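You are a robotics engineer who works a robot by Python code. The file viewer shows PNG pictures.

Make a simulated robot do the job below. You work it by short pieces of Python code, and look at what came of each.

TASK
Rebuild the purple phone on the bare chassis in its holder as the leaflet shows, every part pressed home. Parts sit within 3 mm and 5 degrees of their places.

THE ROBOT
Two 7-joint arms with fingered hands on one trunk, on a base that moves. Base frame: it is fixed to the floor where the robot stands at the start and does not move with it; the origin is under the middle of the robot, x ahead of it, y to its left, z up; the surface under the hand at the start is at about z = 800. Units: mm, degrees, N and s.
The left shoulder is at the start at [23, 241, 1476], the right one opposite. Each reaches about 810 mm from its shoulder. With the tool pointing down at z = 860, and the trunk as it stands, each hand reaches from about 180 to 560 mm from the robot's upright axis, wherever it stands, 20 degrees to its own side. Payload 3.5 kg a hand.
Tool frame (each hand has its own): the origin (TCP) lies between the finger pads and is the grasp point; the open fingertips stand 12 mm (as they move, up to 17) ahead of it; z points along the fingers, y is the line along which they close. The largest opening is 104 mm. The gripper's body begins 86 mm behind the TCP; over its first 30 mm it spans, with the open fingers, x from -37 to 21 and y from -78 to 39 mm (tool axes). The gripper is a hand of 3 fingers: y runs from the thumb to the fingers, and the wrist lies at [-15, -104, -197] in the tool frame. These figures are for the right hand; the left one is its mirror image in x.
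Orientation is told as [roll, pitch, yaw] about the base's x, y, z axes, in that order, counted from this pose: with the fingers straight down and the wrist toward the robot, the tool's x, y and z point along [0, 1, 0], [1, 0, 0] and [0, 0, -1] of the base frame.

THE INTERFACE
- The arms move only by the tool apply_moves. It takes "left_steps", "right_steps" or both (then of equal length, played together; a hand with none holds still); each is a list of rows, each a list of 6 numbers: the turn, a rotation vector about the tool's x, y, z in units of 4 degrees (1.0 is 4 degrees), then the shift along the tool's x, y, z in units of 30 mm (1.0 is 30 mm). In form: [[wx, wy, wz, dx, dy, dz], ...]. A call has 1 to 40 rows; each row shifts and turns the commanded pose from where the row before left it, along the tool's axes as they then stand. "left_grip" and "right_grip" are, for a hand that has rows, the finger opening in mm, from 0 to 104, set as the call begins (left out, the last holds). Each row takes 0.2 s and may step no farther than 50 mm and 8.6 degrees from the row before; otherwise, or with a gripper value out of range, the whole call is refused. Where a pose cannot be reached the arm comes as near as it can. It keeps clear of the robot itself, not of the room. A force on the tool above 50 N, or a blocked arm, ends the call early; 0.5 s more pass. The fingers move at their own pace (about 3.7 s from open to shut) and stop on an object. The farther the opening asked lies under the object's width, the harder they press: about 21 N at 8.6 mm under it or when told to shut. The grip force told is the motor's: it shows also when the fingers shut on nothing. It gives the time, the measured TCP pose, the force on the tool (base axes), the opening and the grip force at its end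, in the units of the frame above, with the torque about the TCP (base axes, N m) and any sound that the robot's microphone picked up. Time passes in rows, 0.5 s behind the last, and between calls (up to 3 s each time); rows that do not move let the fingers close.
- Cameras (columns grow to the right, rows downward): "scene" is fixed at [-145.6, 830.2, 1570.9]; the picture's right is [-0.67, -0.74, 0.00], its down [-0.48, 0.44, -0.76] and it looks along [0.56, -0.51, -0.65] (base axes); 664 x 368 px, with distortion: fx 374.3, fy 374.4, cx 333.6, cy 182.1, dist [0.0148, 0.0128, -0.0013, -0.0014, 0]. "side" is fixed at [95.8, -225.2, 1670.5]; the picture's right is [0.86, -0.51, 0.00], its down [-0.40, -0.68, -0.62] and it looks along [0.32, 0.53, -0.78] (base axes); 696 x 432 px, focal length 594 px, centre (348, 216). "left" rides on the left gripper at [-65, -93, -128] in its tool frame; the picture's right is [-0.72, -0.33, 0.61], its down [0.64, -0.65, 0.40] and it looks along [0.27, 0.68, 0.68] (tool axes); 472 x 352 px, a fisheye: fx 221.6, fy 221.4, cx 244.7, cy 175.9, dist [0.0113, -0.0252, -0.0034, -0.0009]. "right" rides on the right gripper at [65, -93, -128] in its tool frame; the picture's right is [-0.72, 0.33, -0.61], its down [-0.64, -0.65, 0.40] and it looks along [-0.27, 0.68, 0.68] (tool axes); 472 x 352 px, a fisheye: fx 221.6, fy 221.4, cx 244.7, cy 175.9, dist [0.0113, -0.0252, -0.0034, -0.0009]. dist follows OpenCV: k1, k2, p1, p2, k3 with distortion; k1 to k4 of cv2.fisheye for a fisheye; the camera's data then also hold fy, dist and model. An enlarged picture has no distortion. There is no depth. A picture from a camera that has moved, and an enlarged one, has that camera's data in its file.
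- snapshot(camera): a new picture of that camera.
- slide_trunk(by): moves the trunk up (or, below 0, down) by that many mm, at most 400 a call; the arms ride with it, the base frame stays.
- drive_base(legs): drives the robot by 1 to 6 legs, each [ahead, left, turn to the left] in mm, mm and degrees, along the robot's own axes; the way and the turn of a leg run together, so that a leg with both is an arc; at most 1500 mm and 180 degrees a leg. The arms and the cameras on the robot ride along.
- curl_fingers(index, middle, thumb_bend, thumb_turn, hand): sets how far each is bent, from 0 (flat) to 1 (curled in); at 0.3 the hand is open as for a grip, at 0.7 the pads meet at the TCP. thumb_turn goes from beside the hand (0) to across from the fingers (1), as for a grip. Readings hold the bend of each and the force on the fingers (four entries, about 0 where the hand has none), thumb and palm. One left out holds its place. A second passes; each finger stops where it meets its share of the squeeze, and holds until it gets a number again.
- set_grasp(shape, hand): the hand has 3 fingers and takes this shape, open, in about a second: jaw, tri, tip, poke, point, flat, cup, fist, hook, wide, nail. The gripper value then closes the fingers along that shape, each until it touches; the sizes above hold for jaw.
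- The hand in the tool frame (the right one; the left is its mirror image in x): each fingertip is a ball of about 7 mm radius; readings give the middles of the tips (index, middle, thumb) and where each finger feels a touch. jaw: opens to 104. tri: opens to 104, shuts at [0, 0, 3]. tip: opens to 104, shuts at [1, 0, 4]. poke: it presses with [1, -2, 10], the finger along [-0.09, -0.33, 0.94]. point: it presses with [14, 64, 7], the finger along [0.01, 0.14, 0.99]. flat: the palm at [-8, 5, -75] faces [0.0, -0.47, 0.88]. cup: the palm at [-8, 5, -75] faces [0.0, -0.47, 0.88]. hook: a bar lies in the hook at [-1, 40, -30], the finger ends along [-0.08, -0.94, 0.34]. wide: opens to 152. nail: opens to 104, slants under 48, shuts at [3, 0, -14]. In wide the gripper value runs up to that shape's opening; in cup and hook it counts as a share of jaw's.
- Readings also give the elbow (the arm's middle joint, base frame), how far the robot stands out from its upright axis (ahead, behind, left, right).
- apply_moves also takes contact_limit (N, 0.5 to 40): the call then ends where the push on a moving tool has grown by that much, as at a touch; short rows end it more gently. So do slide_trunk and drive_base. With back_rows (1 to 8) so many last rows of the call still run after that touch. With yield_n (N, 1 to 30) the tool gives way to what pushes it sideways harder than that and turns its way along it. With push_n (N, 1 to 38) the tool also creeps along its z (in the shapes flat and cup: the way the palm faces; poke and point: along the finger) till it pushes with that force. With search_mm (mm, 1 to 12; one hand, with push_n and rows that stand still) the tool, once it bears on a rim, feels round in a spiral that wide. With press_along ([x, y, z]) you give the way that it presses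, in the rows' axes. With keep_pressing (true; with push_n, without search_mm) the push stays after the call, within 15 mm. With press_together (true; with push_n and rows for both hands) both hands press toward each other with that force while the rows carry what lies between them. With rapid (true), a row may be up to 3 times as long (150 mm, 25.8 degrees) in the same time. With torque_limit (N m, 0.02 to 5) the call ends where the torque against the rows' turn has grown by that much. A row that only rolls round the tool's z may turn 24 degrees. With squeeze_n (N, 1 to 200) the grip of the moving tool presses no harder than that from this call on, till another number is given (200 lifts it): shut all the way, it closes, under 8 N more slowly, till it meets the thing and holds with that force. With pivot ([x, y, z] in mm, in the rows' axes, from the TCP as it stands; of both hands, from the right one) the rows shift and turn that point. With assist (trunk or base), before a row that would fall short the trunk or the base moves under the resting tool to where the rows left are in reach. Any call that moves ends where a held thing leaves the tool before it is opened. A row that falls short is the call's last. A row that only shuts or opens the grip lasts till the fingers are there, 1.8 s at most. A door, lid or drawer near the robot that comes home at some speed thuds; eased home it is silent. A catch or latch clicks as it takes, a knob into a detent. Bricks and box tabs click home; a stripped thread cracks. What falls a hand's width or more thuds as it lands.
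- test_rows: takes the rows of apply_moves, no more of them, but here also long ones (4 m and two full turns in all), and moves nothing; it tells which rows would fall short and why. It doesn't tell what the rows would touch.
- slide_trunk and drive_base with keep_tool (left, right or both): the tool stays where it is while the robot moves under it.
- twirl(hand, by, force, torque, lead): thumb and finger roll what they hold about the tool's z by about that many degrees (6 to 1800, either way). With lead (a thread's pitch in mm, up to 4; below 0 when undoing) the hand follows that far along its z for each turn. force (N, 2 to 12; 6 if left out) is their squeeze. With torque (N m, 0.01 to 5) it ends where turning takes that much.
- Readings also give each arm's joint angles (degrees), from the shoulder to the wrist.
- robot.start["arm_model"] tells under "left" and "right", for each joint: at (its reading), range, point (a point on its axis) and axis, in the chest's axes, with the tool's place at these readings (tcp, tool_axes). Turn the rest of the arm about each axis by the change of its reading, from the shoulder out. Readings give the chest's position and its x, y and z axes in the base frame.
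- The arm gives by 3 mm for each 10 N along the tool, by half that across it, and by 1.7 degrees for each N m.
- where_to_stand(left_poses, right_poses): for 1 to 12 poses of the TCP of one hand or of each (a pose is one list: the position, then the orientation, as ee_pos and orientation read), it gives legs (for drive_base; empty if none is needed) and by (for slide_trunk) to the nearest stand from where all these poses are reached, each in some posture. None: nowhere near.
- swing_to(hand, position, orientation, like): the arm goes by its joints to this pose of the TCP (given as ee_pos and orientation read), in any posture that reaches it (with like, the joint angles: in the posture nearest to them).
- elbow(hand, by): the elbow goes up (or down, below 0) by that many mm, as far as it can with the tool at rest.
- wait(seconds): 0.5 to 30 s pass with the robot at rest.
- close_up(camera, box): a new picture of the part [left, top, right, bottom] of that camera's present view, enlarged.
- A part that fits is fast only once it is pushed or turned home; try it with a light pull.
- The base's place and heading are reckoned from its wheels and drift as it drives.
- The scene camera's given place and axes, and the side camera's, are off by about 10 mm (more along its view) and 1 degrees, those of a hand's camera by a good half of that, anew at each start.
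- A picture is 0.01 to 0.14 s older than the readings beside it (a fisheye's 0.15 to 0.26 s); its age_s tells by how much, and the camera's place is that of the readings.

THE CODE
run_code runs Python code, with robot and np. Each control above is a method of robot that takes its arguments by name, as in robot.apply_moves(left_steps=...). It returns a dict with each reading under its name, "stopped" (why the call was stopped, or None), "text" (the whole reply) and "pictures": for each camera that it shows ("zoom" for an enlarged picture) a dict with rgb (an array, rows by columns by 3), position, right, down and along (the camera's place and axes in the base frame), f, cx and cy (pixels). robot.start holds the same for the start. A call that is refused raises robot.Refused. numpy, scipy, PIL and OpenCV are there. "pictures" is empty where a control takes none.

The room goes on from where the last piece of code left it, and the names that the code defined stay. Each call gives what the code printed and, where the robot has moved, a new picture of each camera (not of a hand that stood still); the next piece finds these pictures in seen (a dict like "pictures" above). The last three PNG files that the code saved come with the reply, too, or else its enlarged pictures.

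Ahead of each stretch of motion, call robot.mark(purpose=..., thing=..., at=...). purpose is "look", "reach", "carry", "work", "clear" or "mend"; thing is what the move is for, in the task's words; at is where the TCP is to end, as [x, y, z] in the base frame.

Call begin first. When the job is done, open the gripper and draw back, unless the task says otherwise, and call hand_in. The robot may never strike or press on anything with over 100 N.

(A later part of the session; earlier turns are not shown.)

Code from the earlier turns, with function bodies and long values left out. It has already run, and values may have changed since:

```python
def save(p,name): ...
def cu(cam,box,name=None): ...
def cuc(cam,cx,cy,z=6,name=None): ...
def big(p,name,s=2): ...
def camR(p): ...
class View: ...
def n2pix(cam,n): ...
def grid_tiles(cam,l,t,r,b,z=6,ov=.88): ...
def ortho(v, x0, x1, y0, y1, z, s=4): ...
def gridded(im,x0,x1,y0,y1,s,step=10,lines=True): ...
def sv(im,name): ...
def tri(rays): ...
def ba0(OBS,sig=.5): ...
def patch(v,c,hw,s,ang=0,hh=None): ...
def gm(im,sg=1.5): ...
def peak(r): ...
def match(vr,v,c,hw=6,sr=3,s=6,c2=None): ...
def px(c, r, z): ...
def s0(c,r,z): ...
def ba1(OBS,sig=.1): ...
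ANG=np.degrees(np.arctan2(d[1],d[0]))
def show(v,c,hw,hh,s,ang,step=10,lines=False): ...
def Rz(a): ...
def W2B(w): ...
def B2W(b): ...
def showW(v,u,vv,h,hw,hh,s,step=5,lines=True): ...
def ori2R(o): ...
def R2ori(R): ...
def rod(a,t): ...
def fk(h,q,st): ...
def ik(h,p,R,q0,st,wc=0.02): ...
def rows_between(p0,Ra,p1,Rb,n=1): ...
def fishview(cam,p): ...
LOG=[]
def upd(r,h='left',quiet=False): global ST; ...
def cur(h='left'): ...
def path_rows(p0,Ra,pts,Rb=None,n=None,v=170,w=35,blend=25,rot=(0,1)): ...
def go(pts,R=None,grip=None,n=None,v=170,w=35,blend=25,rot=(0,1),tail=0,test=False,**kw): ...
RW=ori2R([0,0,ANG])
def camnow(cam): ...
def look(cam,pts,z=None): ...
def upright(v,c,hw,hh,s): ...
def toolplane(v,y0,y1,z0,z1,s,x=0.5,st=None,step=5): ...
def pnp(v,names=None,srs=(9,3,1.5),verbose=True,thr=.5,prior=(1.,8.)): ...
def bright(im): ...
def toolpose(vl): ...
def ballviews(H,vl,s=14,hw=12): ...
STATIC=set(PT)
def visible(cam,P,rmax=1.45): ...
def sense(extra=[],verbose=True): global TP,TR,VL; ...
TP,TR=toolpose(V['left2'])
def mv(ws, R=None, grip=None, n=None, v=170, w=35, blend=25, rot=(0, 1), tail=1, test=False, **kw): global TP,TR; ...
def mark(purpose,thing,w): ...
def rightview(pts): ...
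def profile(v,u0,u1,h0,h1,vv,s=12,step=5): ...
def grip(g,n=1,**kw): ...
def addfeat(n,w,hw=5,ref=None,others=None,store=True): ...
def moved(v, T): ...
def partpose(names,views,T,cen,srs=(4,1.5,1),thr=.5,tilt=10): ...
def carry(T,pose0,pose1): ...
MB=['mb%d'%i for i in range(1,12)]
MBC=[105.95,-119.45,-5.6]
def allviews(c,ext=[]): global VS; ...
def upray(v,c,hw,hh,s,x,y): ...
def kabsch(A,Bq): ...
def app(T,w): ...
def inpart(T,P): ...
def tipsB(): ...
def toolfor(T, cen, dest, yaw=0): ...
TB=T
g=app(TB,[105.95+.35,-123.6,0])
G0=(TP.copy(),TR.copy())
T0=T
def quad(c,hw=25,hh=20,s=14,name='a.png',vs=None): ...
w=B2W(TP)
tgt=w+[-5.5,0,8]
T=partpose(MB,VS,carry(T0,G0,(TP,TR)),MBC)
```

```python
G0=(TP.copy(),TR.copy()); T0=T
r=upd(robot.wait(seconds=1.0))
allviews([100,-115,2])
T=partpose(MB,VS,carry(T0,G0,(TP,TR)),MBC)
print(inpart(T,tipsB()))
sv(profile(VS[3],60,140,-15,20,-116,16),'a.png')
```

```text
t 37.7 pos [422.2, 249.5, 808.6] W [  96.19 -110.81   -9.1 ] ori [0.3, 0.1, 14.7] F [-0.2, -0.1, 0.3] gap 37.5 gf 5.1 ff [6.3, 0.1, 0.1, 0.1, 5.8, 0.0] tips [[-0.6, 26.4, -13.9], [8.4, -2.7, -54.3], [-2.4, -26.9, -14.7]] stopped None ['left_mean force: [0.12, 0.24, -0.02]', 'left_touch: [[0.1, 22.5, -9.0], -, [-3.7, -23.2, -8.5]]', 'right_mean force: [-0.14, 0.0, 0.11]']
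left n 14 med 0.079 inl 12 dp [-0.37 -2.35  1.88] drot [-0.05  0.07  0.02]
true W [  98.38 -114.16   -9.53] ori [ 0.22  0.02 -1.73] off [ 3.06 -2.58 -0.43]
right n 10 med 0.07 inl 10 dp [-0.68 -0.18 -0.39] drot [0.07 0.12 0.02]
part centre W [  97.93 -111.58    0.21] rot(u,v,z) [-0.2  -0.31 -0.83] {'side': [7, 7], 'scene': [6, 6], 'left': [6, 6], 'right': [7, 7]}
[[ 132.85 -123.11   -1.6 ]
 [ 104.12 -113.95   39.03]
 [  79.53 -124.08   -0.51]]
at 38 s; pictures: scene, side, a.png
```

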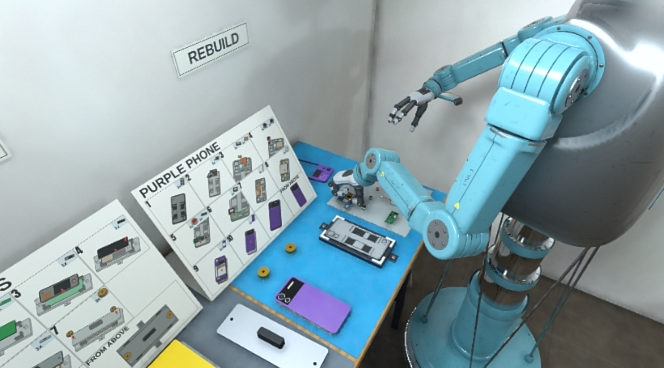

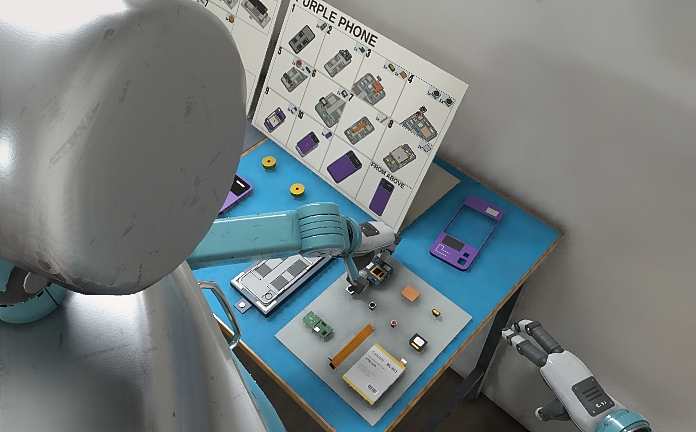

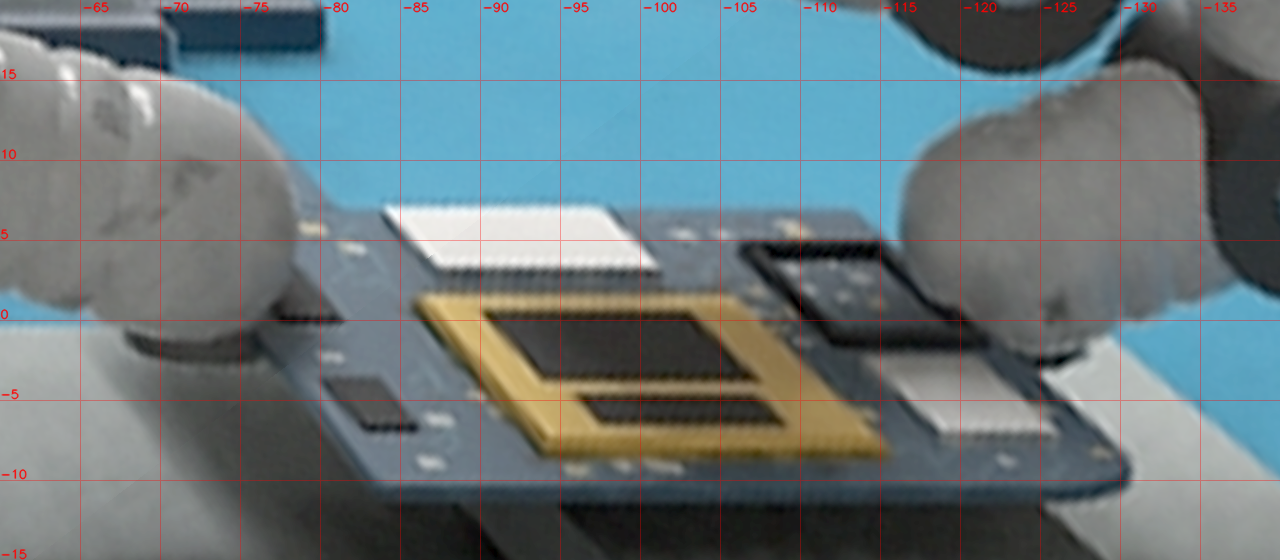

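```python
def carry_to(T,cen,dest,thing,hc=16,yaw=0,v=100,**kw):
    global G0,T0
    G0=(TP.copy(),TR.copy()); T0=T
    p1,R1=toolfor(T,cen,dest,yaw); w=B2W(TP); w1=B2W(p1); c=app(T,cen)
    mark('carry',thing,w1)
    return mv([w+[0,0,max(hc-c[2],1)],w1+[0,0,max(hc-dest[2],1)],w1],R1,v=v,blend=12,rot=(.08,.9),tail=2,**kw)
r=carry_to(T,MBC,[55.05,-.25,8],'main board',hc=16)
allviews([55,-5,8])
sv(profile(VS[3],15,95,-8,27,-4,16),'a.png')
T=partpose(MB,VS,carry(T0,G0,(TP,TR)),MBC)
print(inpart(T,tipsB()))
```

```text
t 40.2 pos [352.6, 343.3, 815.0] W [56.33 -1.02 -2.7 ] ori [0.0, 0.3, 15.3] F [-0.5, 0.5, 0.1] gap 37.5 gf 4.9 ff [6.3, 0.0, 0.0, 0.0, 6.0, 0.1] tips [[-0.6, 26.4, -13.9], [8.4, -2.7, -54.3], [-2.4, -26.9, -14.7]] stopped None ['left_mean force: [-0.18, -0.33, -0.14]', 'left_touch: [[0.4, 22.3, -8.6], -, [-4.7, -23.4, -9.2]]', 'right_mean force: [0.03, 0.51, 0.09]', "left joints allow a turn about the tool's z of: [50.0, -80.0]"]
left n 16 med 0.04 inl 16 dp [-0.7  -2.35  2.57] drot [0.06 0.11 0.06]
true W [57.61 -3.6  -2.39] ori [-0.11  0.37 -1.27] off [ 1.96 -2.11  0.31]
right n 11 med 0.05 inl 11 dp [ 0.08 -0.93  0.03] drot [0.02 0.21 0.05]
part centre W [57.35 -0.87  7.14] rot(u,v,z) [-0.62  0.04 -0.32] {'side': [9, 9], 'scene': [6, 6], 'left': [7, 7], 'right': [6, 6]}
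[[ 132.69 -123.24   -1.42]
 [ 103.98 -114.12   39.23]
 [  79.38 -124.16   -0.32]]
at 40 s; pictures: scene, left, side, a.png
```

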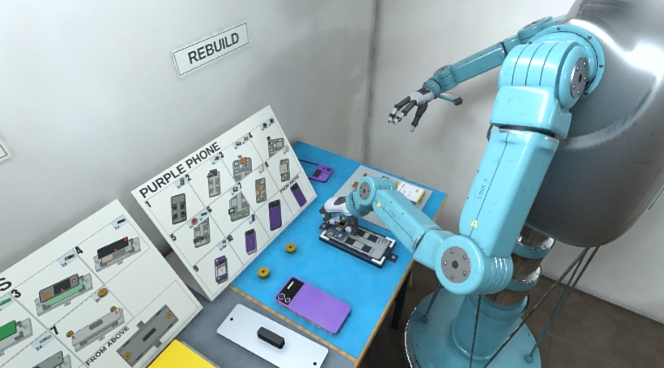

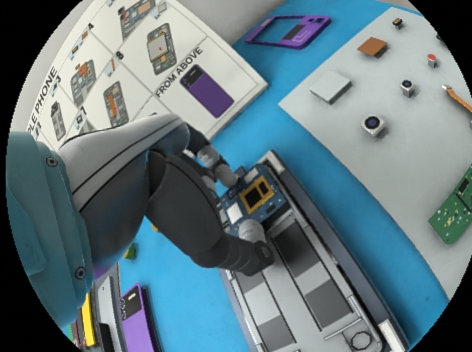

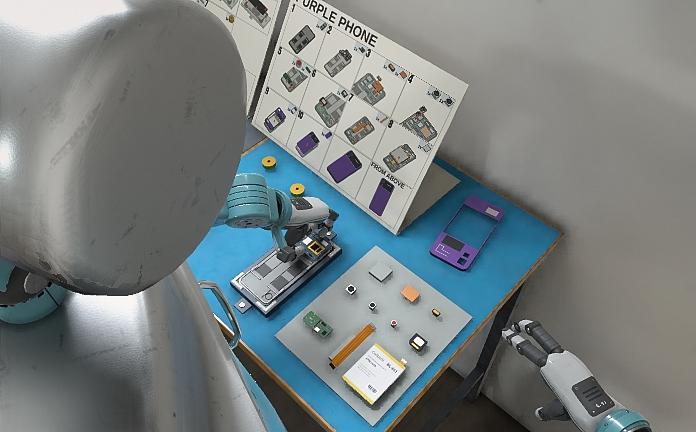

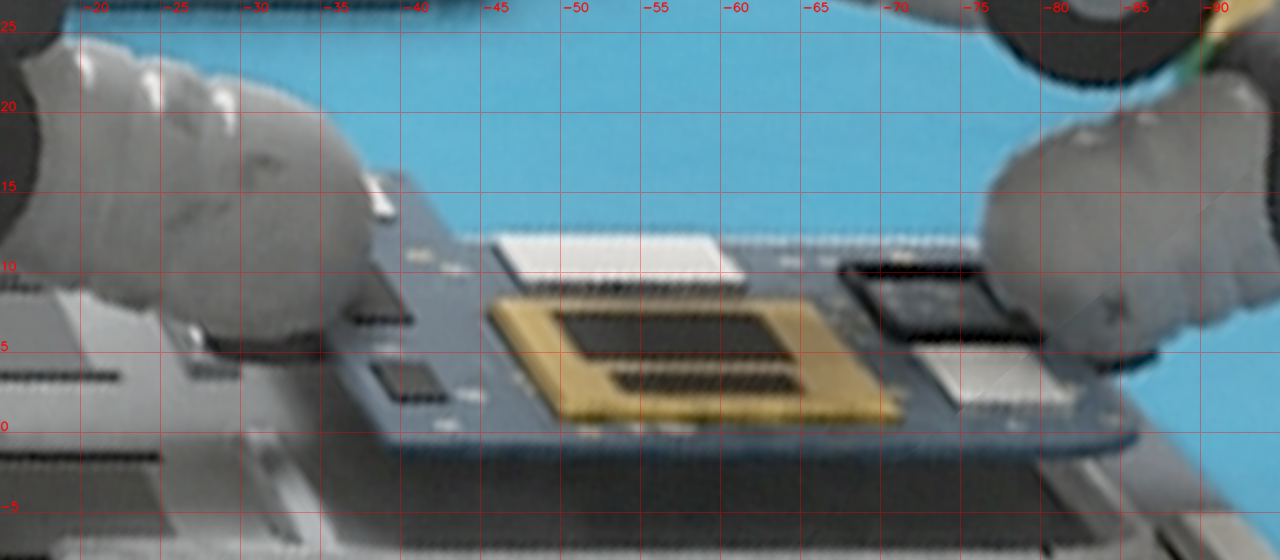

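```python
def align(T,cen,dest,thing,yaw=0,n=2,tail=2,**kw):
    global G0,T0
    G0=(TP.copy(),TR.copy()); T0=T
    p1,R1=toolfor(T,cen,dest,yaw); mark('carry',thing,B2W(p1))
    return mv([B2W(p1)],R1,n=n,tail=tail,**kw)
r=align(T,MBC,[55.05,-.25,4.7],'main board')
allviews([55,-5,5])
sv(profile(VS[3],15,95,-8,27,-4,16),'a.png')
T=partpose(MB,VS,carry(T0,G0,(TP,TR)),MBC)
```

```text
t 41.1 pos [350.3, 343.4, 813.2] W [54.15 -0.27 -4.5 ] ori [0.9, 0.4, 15.8] F [0.0, 0.2, -0.3] gap 37.5 gf 5.2 ff [6.4, 0.0, 0.0, 0.0, 5.9, 0.0] tips [[-0.6, 26.4, -13.9], [8.4, -2.7, -54.3], [-2.4, -26.9, -14.7]] stopped None ['left_mean force: [-0.14, -0.31, -0.28]', 'left_touch: [[0.7, 23.4, -8.5], -, [-3.9, -22.4, -8.4]]', 'right_mean force: [-0.12, 0.27, 0.33]', "left joints allow a turn about the tool's z of: [50.0, -70.0]"]
left n 16 med 0.044 inl 16 dp [ 0.47 -0.57  1.99] drot [-0.05  0.13  0.08]
true W [56.43 -3.57 -4.48] ori [ 0.88  0.38 -0.69] off [ 3.13 -2.51  0.03]
right n 11 med 0.051 inl 11 dp [ 0.13 -1.17  0.15] drot [0.02 0.2  0.06]
part centre W [56.06 -1.04  5.14] rot(u,v,z) [ 0.38 -0.05  0.23] {'side': [9, 9], 'scene': [7, 7], 'left': [8, 8], 'right': [6, 6]}
at 41 s; pictures: scene, side, a.png
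```

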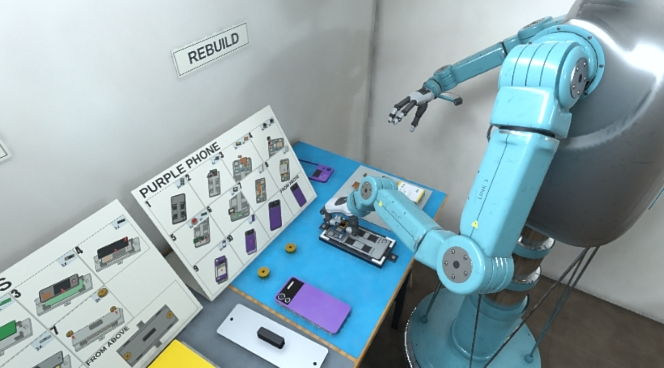

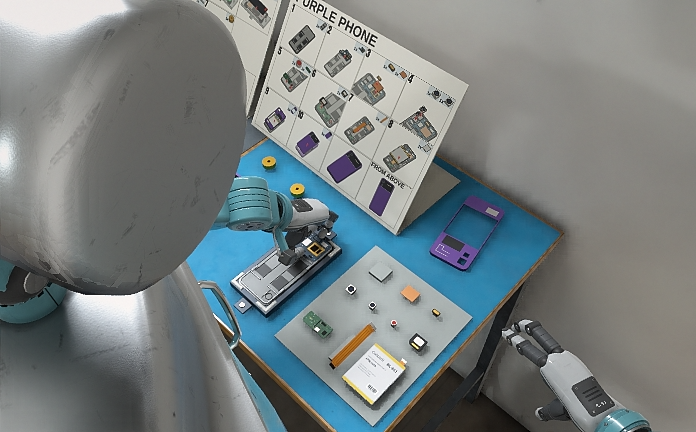

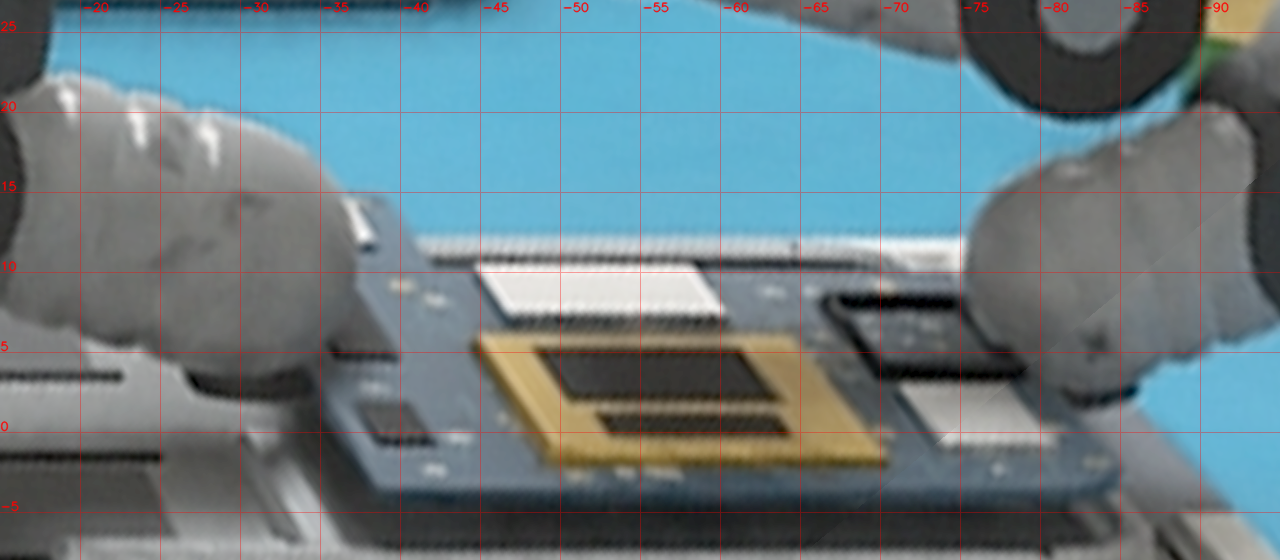

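```python
def nudge(d,n=1,tail=2,**kw):
    global G0,T0
    G0=(TP.copy(),TR.copy()); T0=T
    return mv([B2W(TP)+np.array(d,float)],n=n,tail=tail,**kw)
r=nudge(np.array([55.05,-.25,4.3])-app(T,MBC))
allviews([55,-5,5])
sv(profile(VS[3],15,95,-8,27,-4,16),'a.png')
T=partpose(MB,VS,carry(T0,G0,(TP,TR)),MBC)
```

```text
t 41.8 pos [348.6, 344.5, 812.8] W [52.84  1.27 -4.9 ] ori [0.9, 0.2, 15.8] F [-0.4, -0.2, -0.2] gap 37.5 gf 4.7 ff [6.5, 0.1, 0.1, 0.0, 5.9, 0.0] tips [[-0.6, 26.4, -13.9], [8.4, -2.7, -54.3], [-2.4, -26.9, -14.7]] stopped None ['left_mean force: [0.35, 0.3, 0.04]', 'left_touch: [[-0.9, 23.0, -9.2], -, [-3.7, -22.9, -8.9]]', 'right_mean force: [0.47, 0.43, -0.42]', "left joints allow a turn about the tool's z of: [50.0, -70.0]"]
left n 19 med 0.051 inl 18 dp [-0.17 -1.21  2.21] drot [-0.06  0.02  0.03]
true W [55.27 -1.76 -5.52] ori [ 0.88  0.36 -0.73] off [ 3.2  -2.21 -0.62]
right n 10 med 0.055 inl 10 dp [ 0.09 -1.11  0.2 ] drot [0.02 0.19 0.06]
part centre W [54.87  0.72  4.1 ] rot(u,v,z) [ 0.44 -0.04  0.27] {'side': [9, 9], 'scene': [6, 6], 'left': [8, 8], 'right': [5, 5]}
at 42 s; pictures: scene, side, a.png
```

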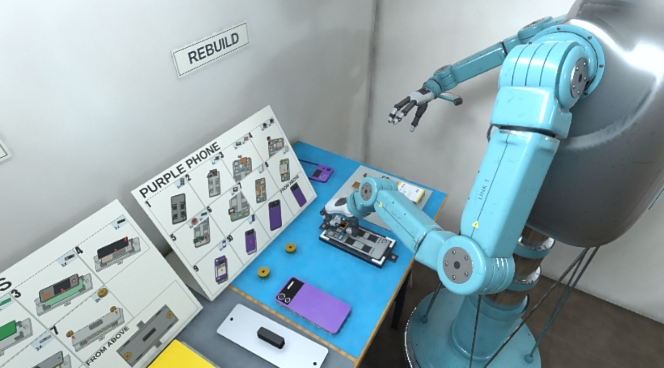

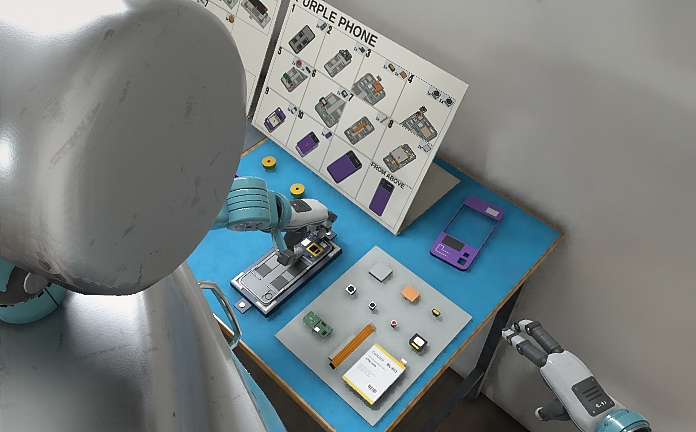

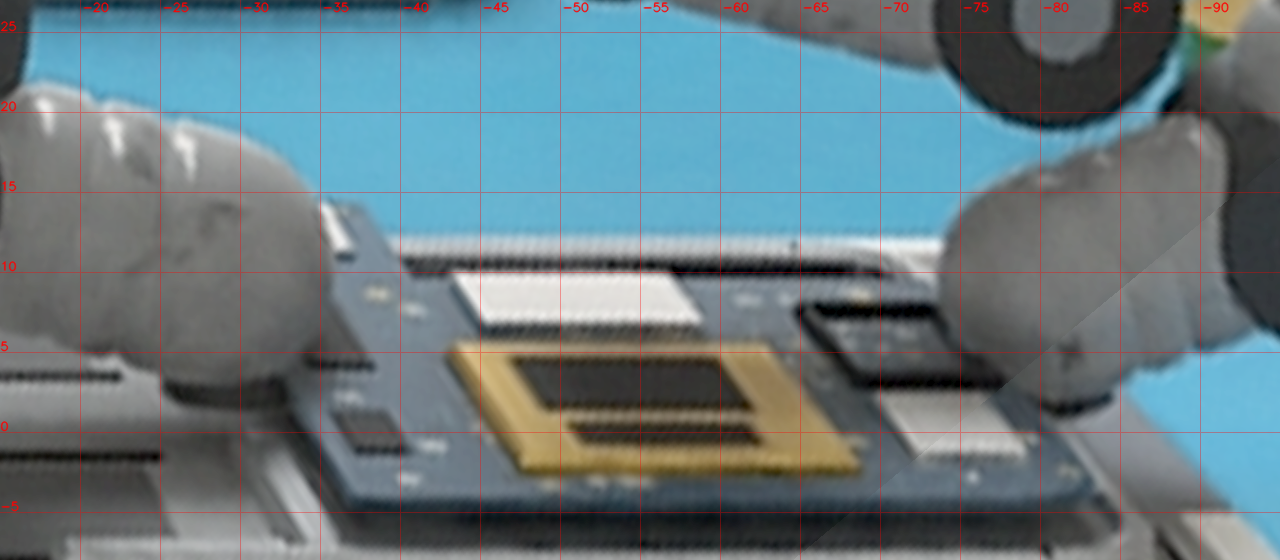

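```python
r=nudge([0.1,-.75,-.3])
allviews([55,-5,5])
sv(profile(VS[3],15,95,-8,27,-4,16),'a.png')
T=partpose(MB,VS,carry(T0,G0,(TP,TR)),MBC)
```

```text
t 42.9 pos [348.7, 344.4, 813.2] W [52.91  1.15 -4.5 ] ori [1.0, 0.2, 15.8] F [0.6, -0.2, 0.9] gap 37.0 gf 4.9 ff [7.7, 0.1, 0.0, 0.0, 5.2, 0.0] tips [[-0.6, 26.4, -13.9], [8.4, -2.7, -54.3], [-1.5, -27.0, -15.2]] stopped None ['left_mean force: [-0.09, -0.38, 0.33]', 'left_touch: [[-0.6, 24.0, -7.8], -, [-2.8, -22.8, -9.4]]', 'right_mean force: [0.1, -0.16, -0.15]', "left joints allow a turn about the tool's z of: [50.0, -70.0]"]
left n 17 med 0.065 inl 16 dp [-0.11 -0.96  1.94] drot [-0.09  0.11  0.05]
true W [55.31 -1.71 -5.52] ori [ 0.88  0.37 -0.72] off [ 3.12 -2.05 -1.02]
right n 10 med 0.065 inl 10 dp [ 0.09 -1.56  0.22] drot [0.03 0.2  0.06]
part centre W [55.18  0.89  4.04] rot(u,v,z) [ 0.54  0.06 -0.17] {'side': [9, 9], 'scene': [7, 7], 'left': [4, 8], 'right': [5, 5]}
at 43 s; pictures: scene, side, a.png
```

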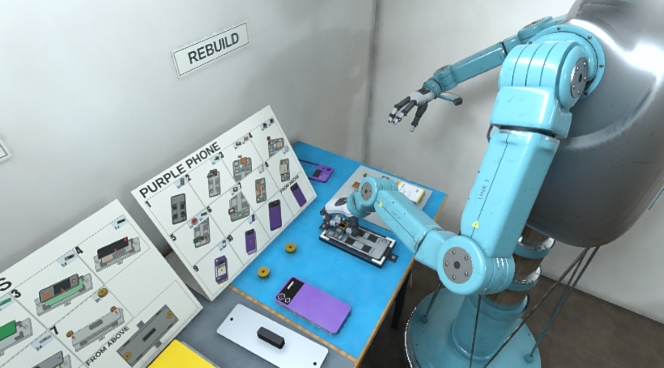

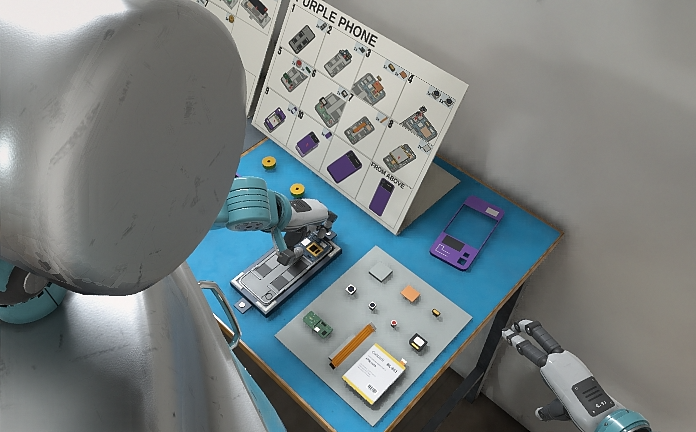

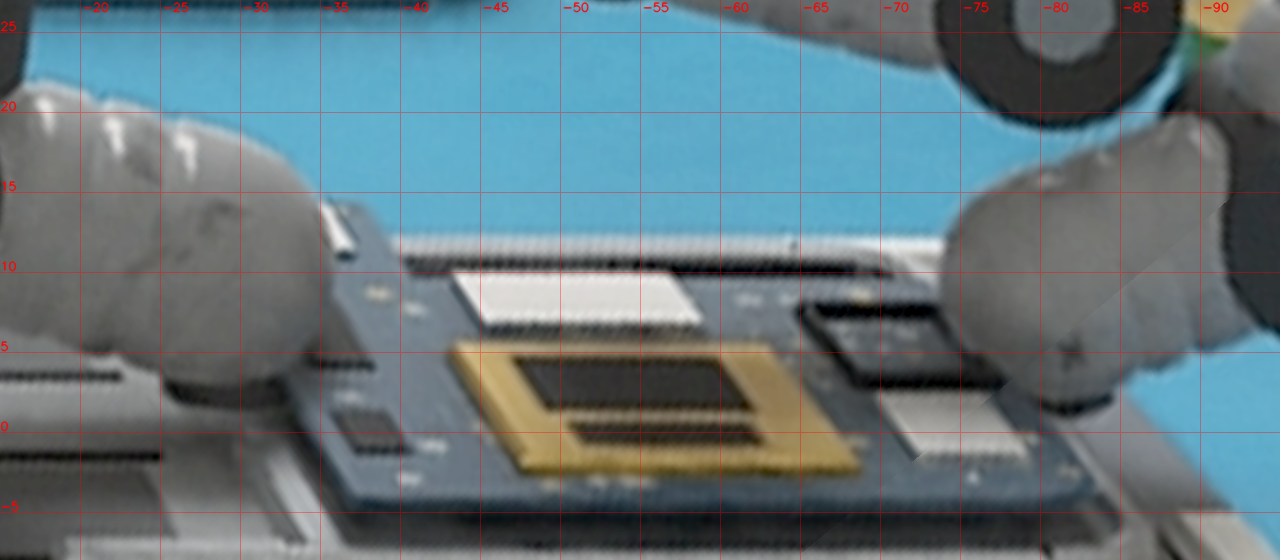

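```python
r=nudge([0,-.65,0])
allviews([55,-5,5])
sv(profile(VS[3],15,95,-8,27,-4,16),'a.png')
T=partpose(MB,VS,carry(T0,G0,(TP,TR)),MBC)
for l in LOG[-5:]: print(l['left_joint angles'],l['chest position'])
```

```text
t 43.7 pos [349.3, 343.7, 813.1] W [53.28  0.31 -4.6 ] ori [0.9, 0.1, 15.8] F [-0.2, 0.3, 1.2] gap 37.0 gf 4.7 ff [9.0, 0.0, 0.0, 0.1, 5.9, 0.0] tips [[-0.6, 26.4, -13.9], [8.4, -2.7, -54.3], [-1.5, -27.0, -15.2]] stopped None ['left_mean force: [-0.28, 0.29, 2.73]', 'left_touch: [[-1.2, 23.6, -7.8], -, [-2.7, -22.3, -8.3]]', 'right_mean force: [-0.08, -0.01, 0.19]', "left joints allow a turn about the tool's z of: [50.0, -70.0]"]
left n 16 med 0.126 inl 15 dp [-0.97 -0.29  2.41] drot [-0.07  0.03 -0.03]
true W [54.53 -2.4  -5.23] ori [ 0.83  0.21 -0.75] off [ 1.97 -2.24 -0.63]
right n 10 med 0.091 inl 9 dp [-0.02 -2.13  0.21] drot [0.05 0.21 0.06]
part centre W [54.55  0.64  4.26] rot(u,v,z) [ 1.44  0.87 -0.83] {'side': [9, 9], 'scene': [6, 6], 'left': [8, 8], 'right': [6, 6]}
[-15.8, 32.5, -8.6, 108.4, 3.9, -53.1, 41.2] [18.9, 0.6, 1326.0]
[-15.7, 31.5, -8.8, 108.3, 2.1, -54.1, 41.5] [18.9, 0.6, 1326.0]
[-16.0, 31.6, -8.7, 108.2, 2.1, -53.7, 41.6] [18.9, 0.5, 1326.0]
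[-16.0, 31.6, -8.7, 108.3, 2.1, -53.7, 41.6] [18.7, 0.4, 1326.0]
[-16.2, 31.4, -8.7, 108.4, 1.8, -53.6, 41.7] [18.7, 0.4, 1326.0]
at 44 s; pictures: scene, side, a.png
```

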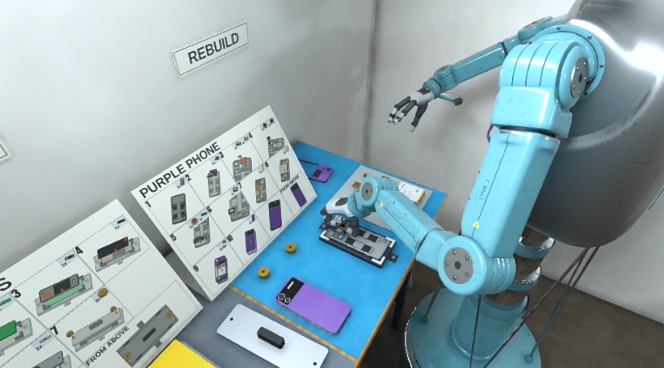

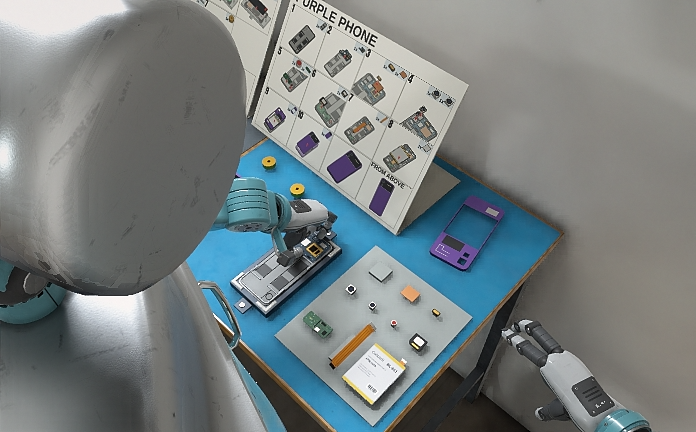

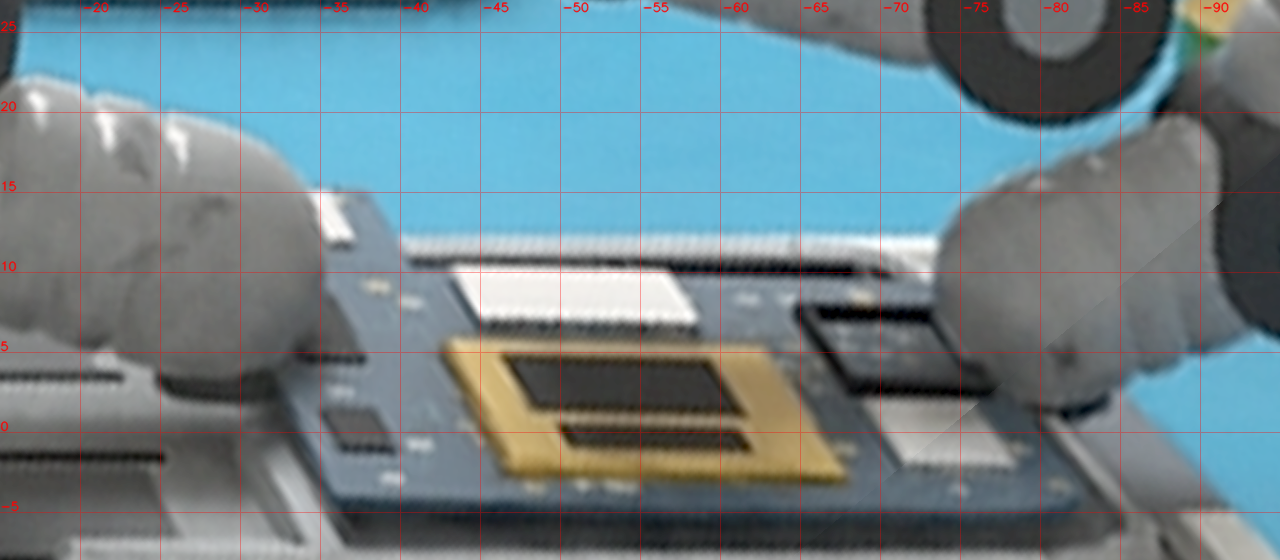

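```python
r=nudge([0.3,-.7,0.2],tail=1)
allviews([55,-5,5])
T=partpose(MB,VS,carry(T0,G0,(TP,TR)),MBC)
e=app(T,MBC)[:2]-[55.05,-.25]
if np.abs(e).max()<.75:
    r=grip(44,3)
    allviews([55,-5,2])
    T=partpose(MB,VS,(np.eye(3),Rz(ANG)@[-50.9,119.2,6.9]),MBC)
sv(profile(VS[3],15,95,-8,27,-4,16),'a.png')
sv(showW(VS[1],55,0,1,42,30,12,5,False),'b.png')
```

```text
t 44.2 pos [349.5, 343.2, 813.0] W [53.33 -0.23 -4.7 ] ori [1.0, 0.2, 15.8] F [0.5, -0.1, 1.2] gap 37.0 gf 5.2 ff [8.8, 0.0, 0.0, 0.1, 6.5, 0.1] tips [[-1.2, 25.1, -13.7], [8.4, -2.7, -54.3], [-1.5, -27.0, -15.2]] stopped None ['left_touch: [[-0.8, 22.6, -7.8], -, [-2.4, -23.4, -9.2]]', "left joints allow a turn about the tool's z of: [50.0, -70.0]"]
left n 18 med 0.105 inl 17 dp [-0.65 -0.11  2.22] drot [-0.09  0.07 -0.05]
true W [54.16 -2.5  -5.47] ori [ 0.82  0.29 -0.75] off [ 1.44 -1.93 -0.77]
right n 10 med 0.111 inl 9 dp [ 0.14 -1.82  0.3 ] drot [0.04 0.21 0.07]
part centre W [54.15  0.01  4.09] rot(u,v,z) [ 1.41  1.09 -0.45] {'side': [7, 9], 'scene': [6, 7], 'left': [4, 8], 'right': [5, 5]}
at 44 s; pictures: scene, side, a.png, b.png
```

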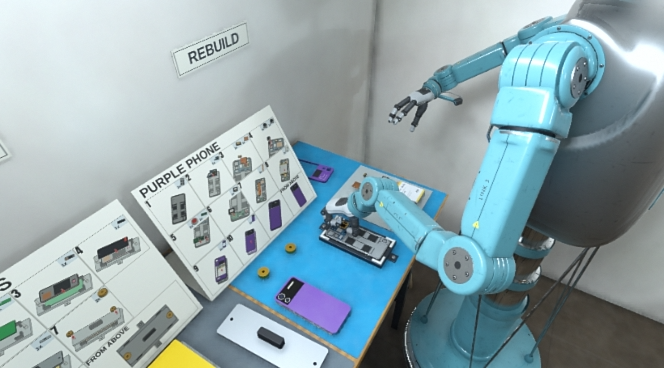

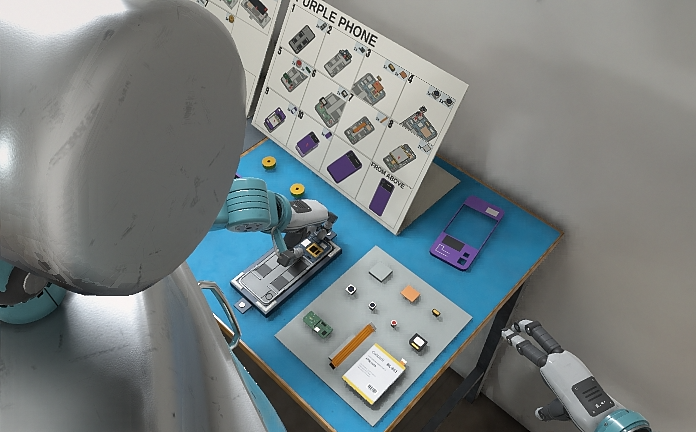

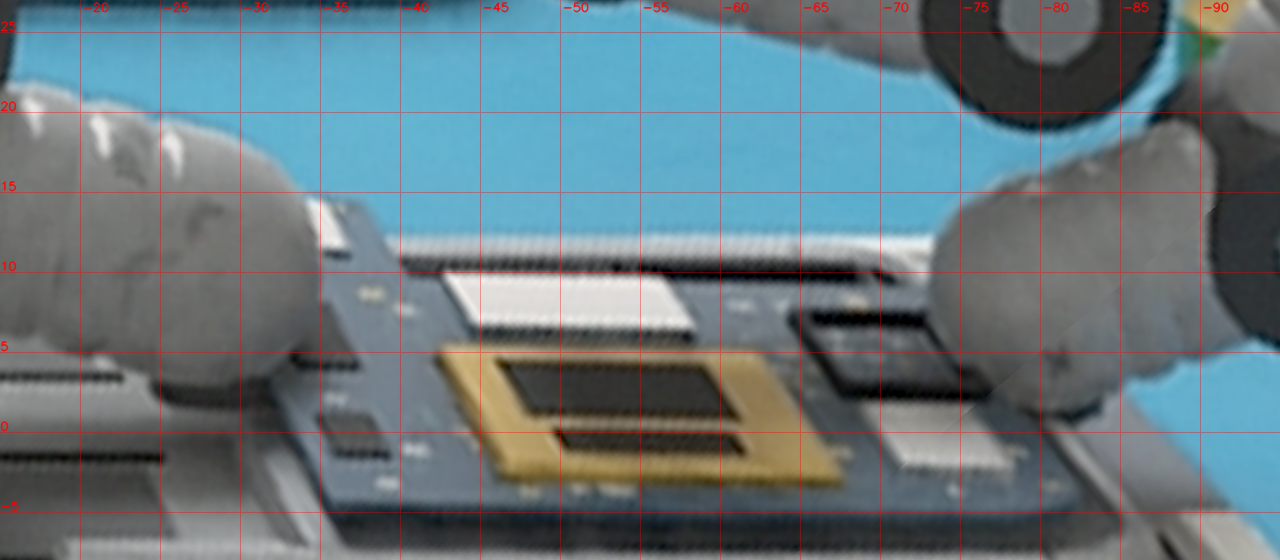

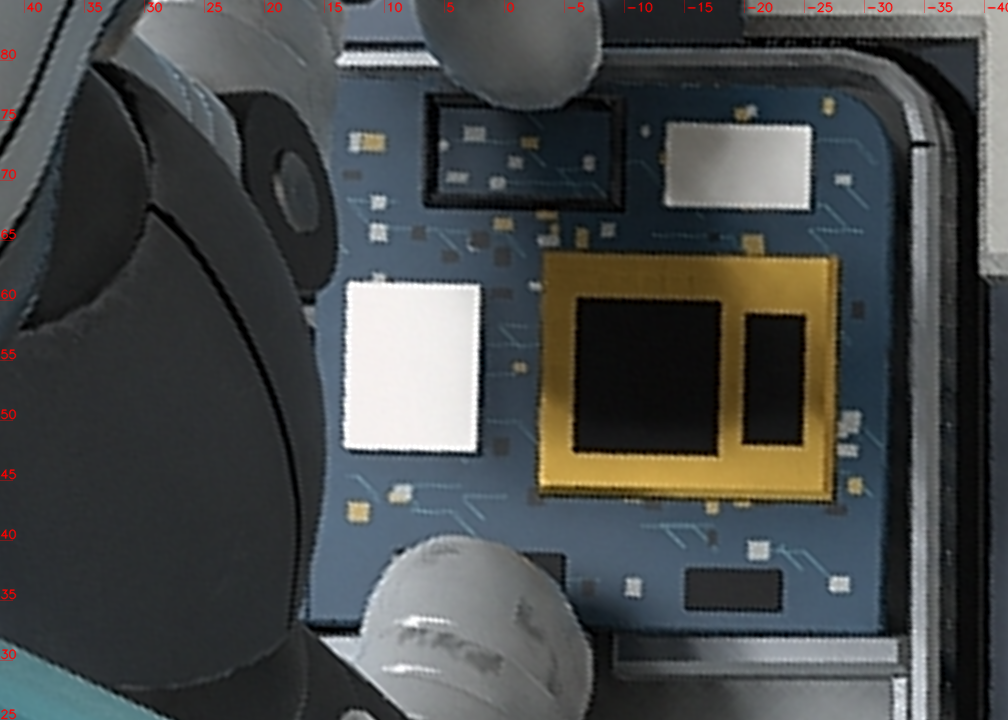

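```python
mark('clear','main board',B2W(TP)+[.9,0,.3])
r=nudge([0.9,0,0.3],tail=3,grip=45)
allviews([55,-5,2])
sv(profile(VS[3],15,95,-8,27,-4,16),'a.png')
sv(showW(VS[1],55,0,1,42,30,12,5,False),'b.png')
T=partpose(MB,VS,(np.eye(3),Rz(ANG)@[-50.9,119.2,6.9]),MBC)
```

```text
t 45.6 pos [349.9, 344.5, 812.8] W [54.09  0.9  -4.9 ] ori [1.0, 0.4, 15.7] F [0.0, -0.8, 0.5] gap 45.1 gf 0.1 ff [0.0, 0.1, 0.1, 0.0, 0.0, 0.0] tips [[-0.9, 30.5, -13.8], [9.2, -3.3, -46.9], [-1.1, -29.9, -15.0]] stopped None ['left_mean force: [0.09, -0.17, 0.3]', 'right_mean force: [0.21, -0.11, 0.27]', "left joints allow a turn about the tool's z of: [50.0, -70.0]"]
left n 16 med 0.144 inl 10 dp [-0.58 -1.23  2.01] drot [0.01 0.12 0.06]
true W [56.58 -2.33 -5.31] ori [ 0.87  0.4  -0.74] off [ 3.32 -2.38 -0.41]
right n 10 med 0.079 inl 9 dp [-0.01 -2.6   0.32] drot [0.05 0.2  0.05]
part centre W [55.48 -0.51  1.59] rot(u,v,z) [ 0.14 -0.06 -0.07] {'side': [10, 10], 'scene': [6, 6], 'left': [7, 7], 'right': [8, 8]}
at 46 s; pictures: scene, left, side, a.png, b.png
```

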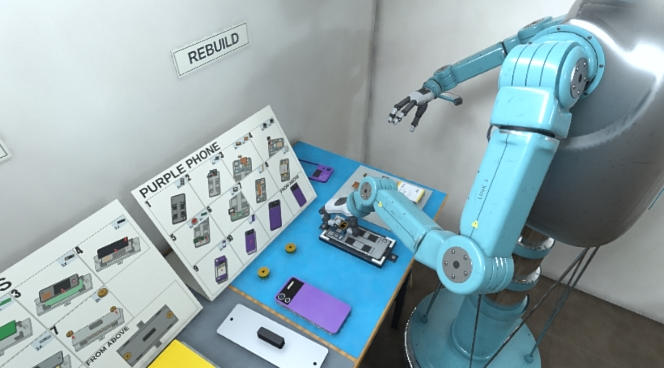

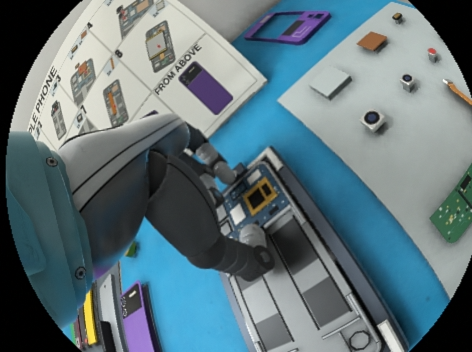

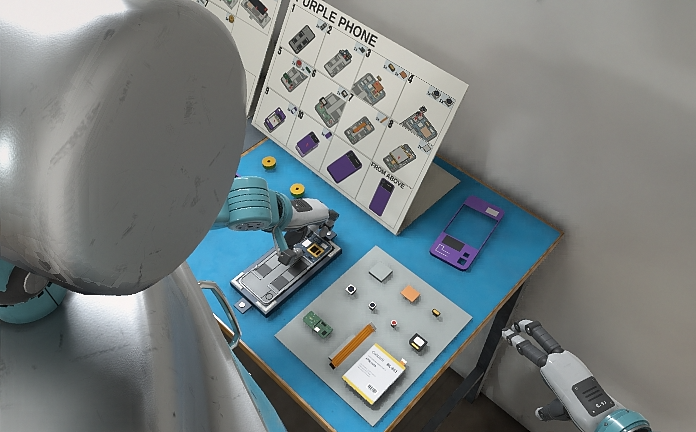

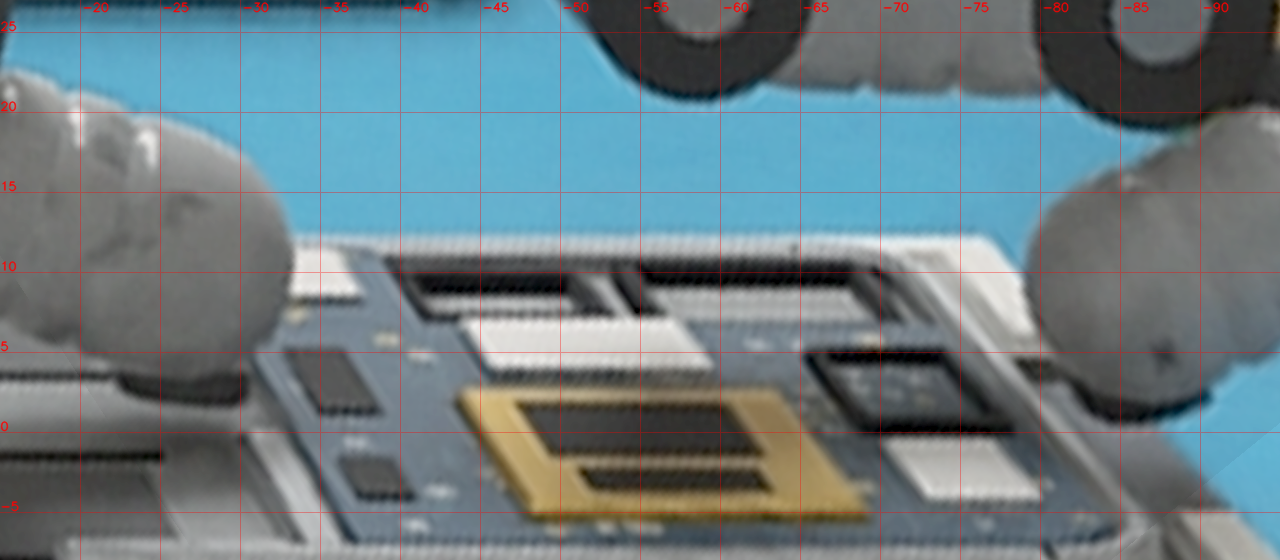

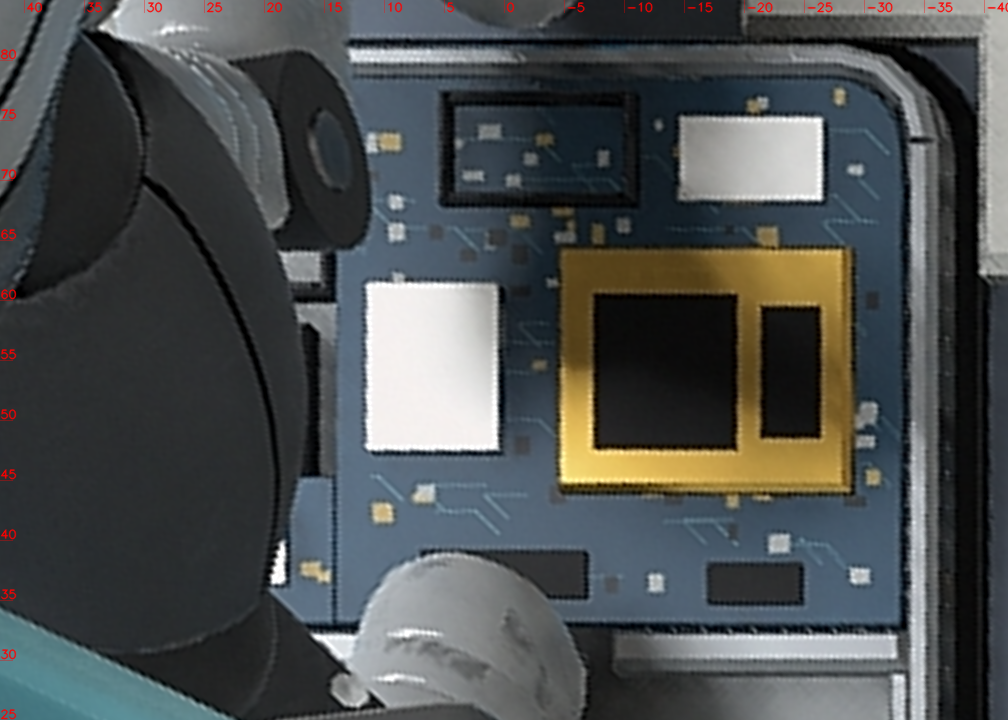

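```python
TB=T
mark('work','main board',[55.5,-3,-4])
mv([B2W(TP)+[0,0,4],[55.5,-3,-.5]],RW,grip=14,n=5,tail=0)
def press(f,n=2,**kw): return upd(robot.apply_moves(left_steps=[[0.]*6]*n,push_n=f,**kw))
r=press(12)
allviews([55,-5,2])
sv(profile(VS[3],15,95,-8,27,-4,16),'a.png')
T=partpose(MB,VS,TB,MBC)
```

```text
t 47.1 pos [350.8, 343.3, 817.3] W [54.61 -0.51 -0.4 ] ori [0.1, -0.2, 16.2] F [-0.7, 0.7, -0.1] gap 22.1 gf 0.0 ff [0.0, 0.0, 0.0, 0.0, 0.0, 0.1] tips [[-2.6, 17.6, -14.1], [9.2, -3.3, -46.9], [-1.6, -17.5, -14.0]] stopped None ["left joints allow a turn about the tool's z of: [50.0, -70.0]"]
t 48.0 pos [351.0, 342.5, 811.0] W [54.57 -1.33 -6.7 ] ori [0.0, -0.6, 16.2] F [0.1, 0.4, 8.1] gap 14.4 gf 0.2 ff [4.2, 0.0, 0.0, 0.0, 2.4, 0.1] tips [[-2.8, 12.5, -15.3], [9.2, -3.3, -46.9], [-1.6, -15.6, -15.9]] stopped None ['left_mean force: [-0.77, 0.71, 4.18]', 'left_touch: [[-6.3, 10.7, -7.7], -, [-1.9, -13.0, -8.7]]', 'right_mean force: [0.1, -0.18, 0.18]', "left joints allow a turn about the tool's z of: [50.0, -70.0]", 'heard: snap']
left n 16 med 0.121 inl 14 dp [-0.11  0.11  1.5 ] drot [-0.11  0.31  0.05]
true W [56.87 -3.88 -7.23] ori [-0.09 -0.25 -0.24] off [ 2.94 -1.78 -0.53]
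right n 11 med 0.07 inl 11 dp [-0.23 -0.92  0.21] drot [0.03 0.23 0.03]
part centre W [55.07 -0.41  0.37] rot(u,v,z) [ 0.4  -0.09  0.16] {'side': [7, 7], 'scene': [5, 5], 'left': [4, 4], 'right': [4, 4]}
at 48 s; pictures: scene, left, side, a.png
```

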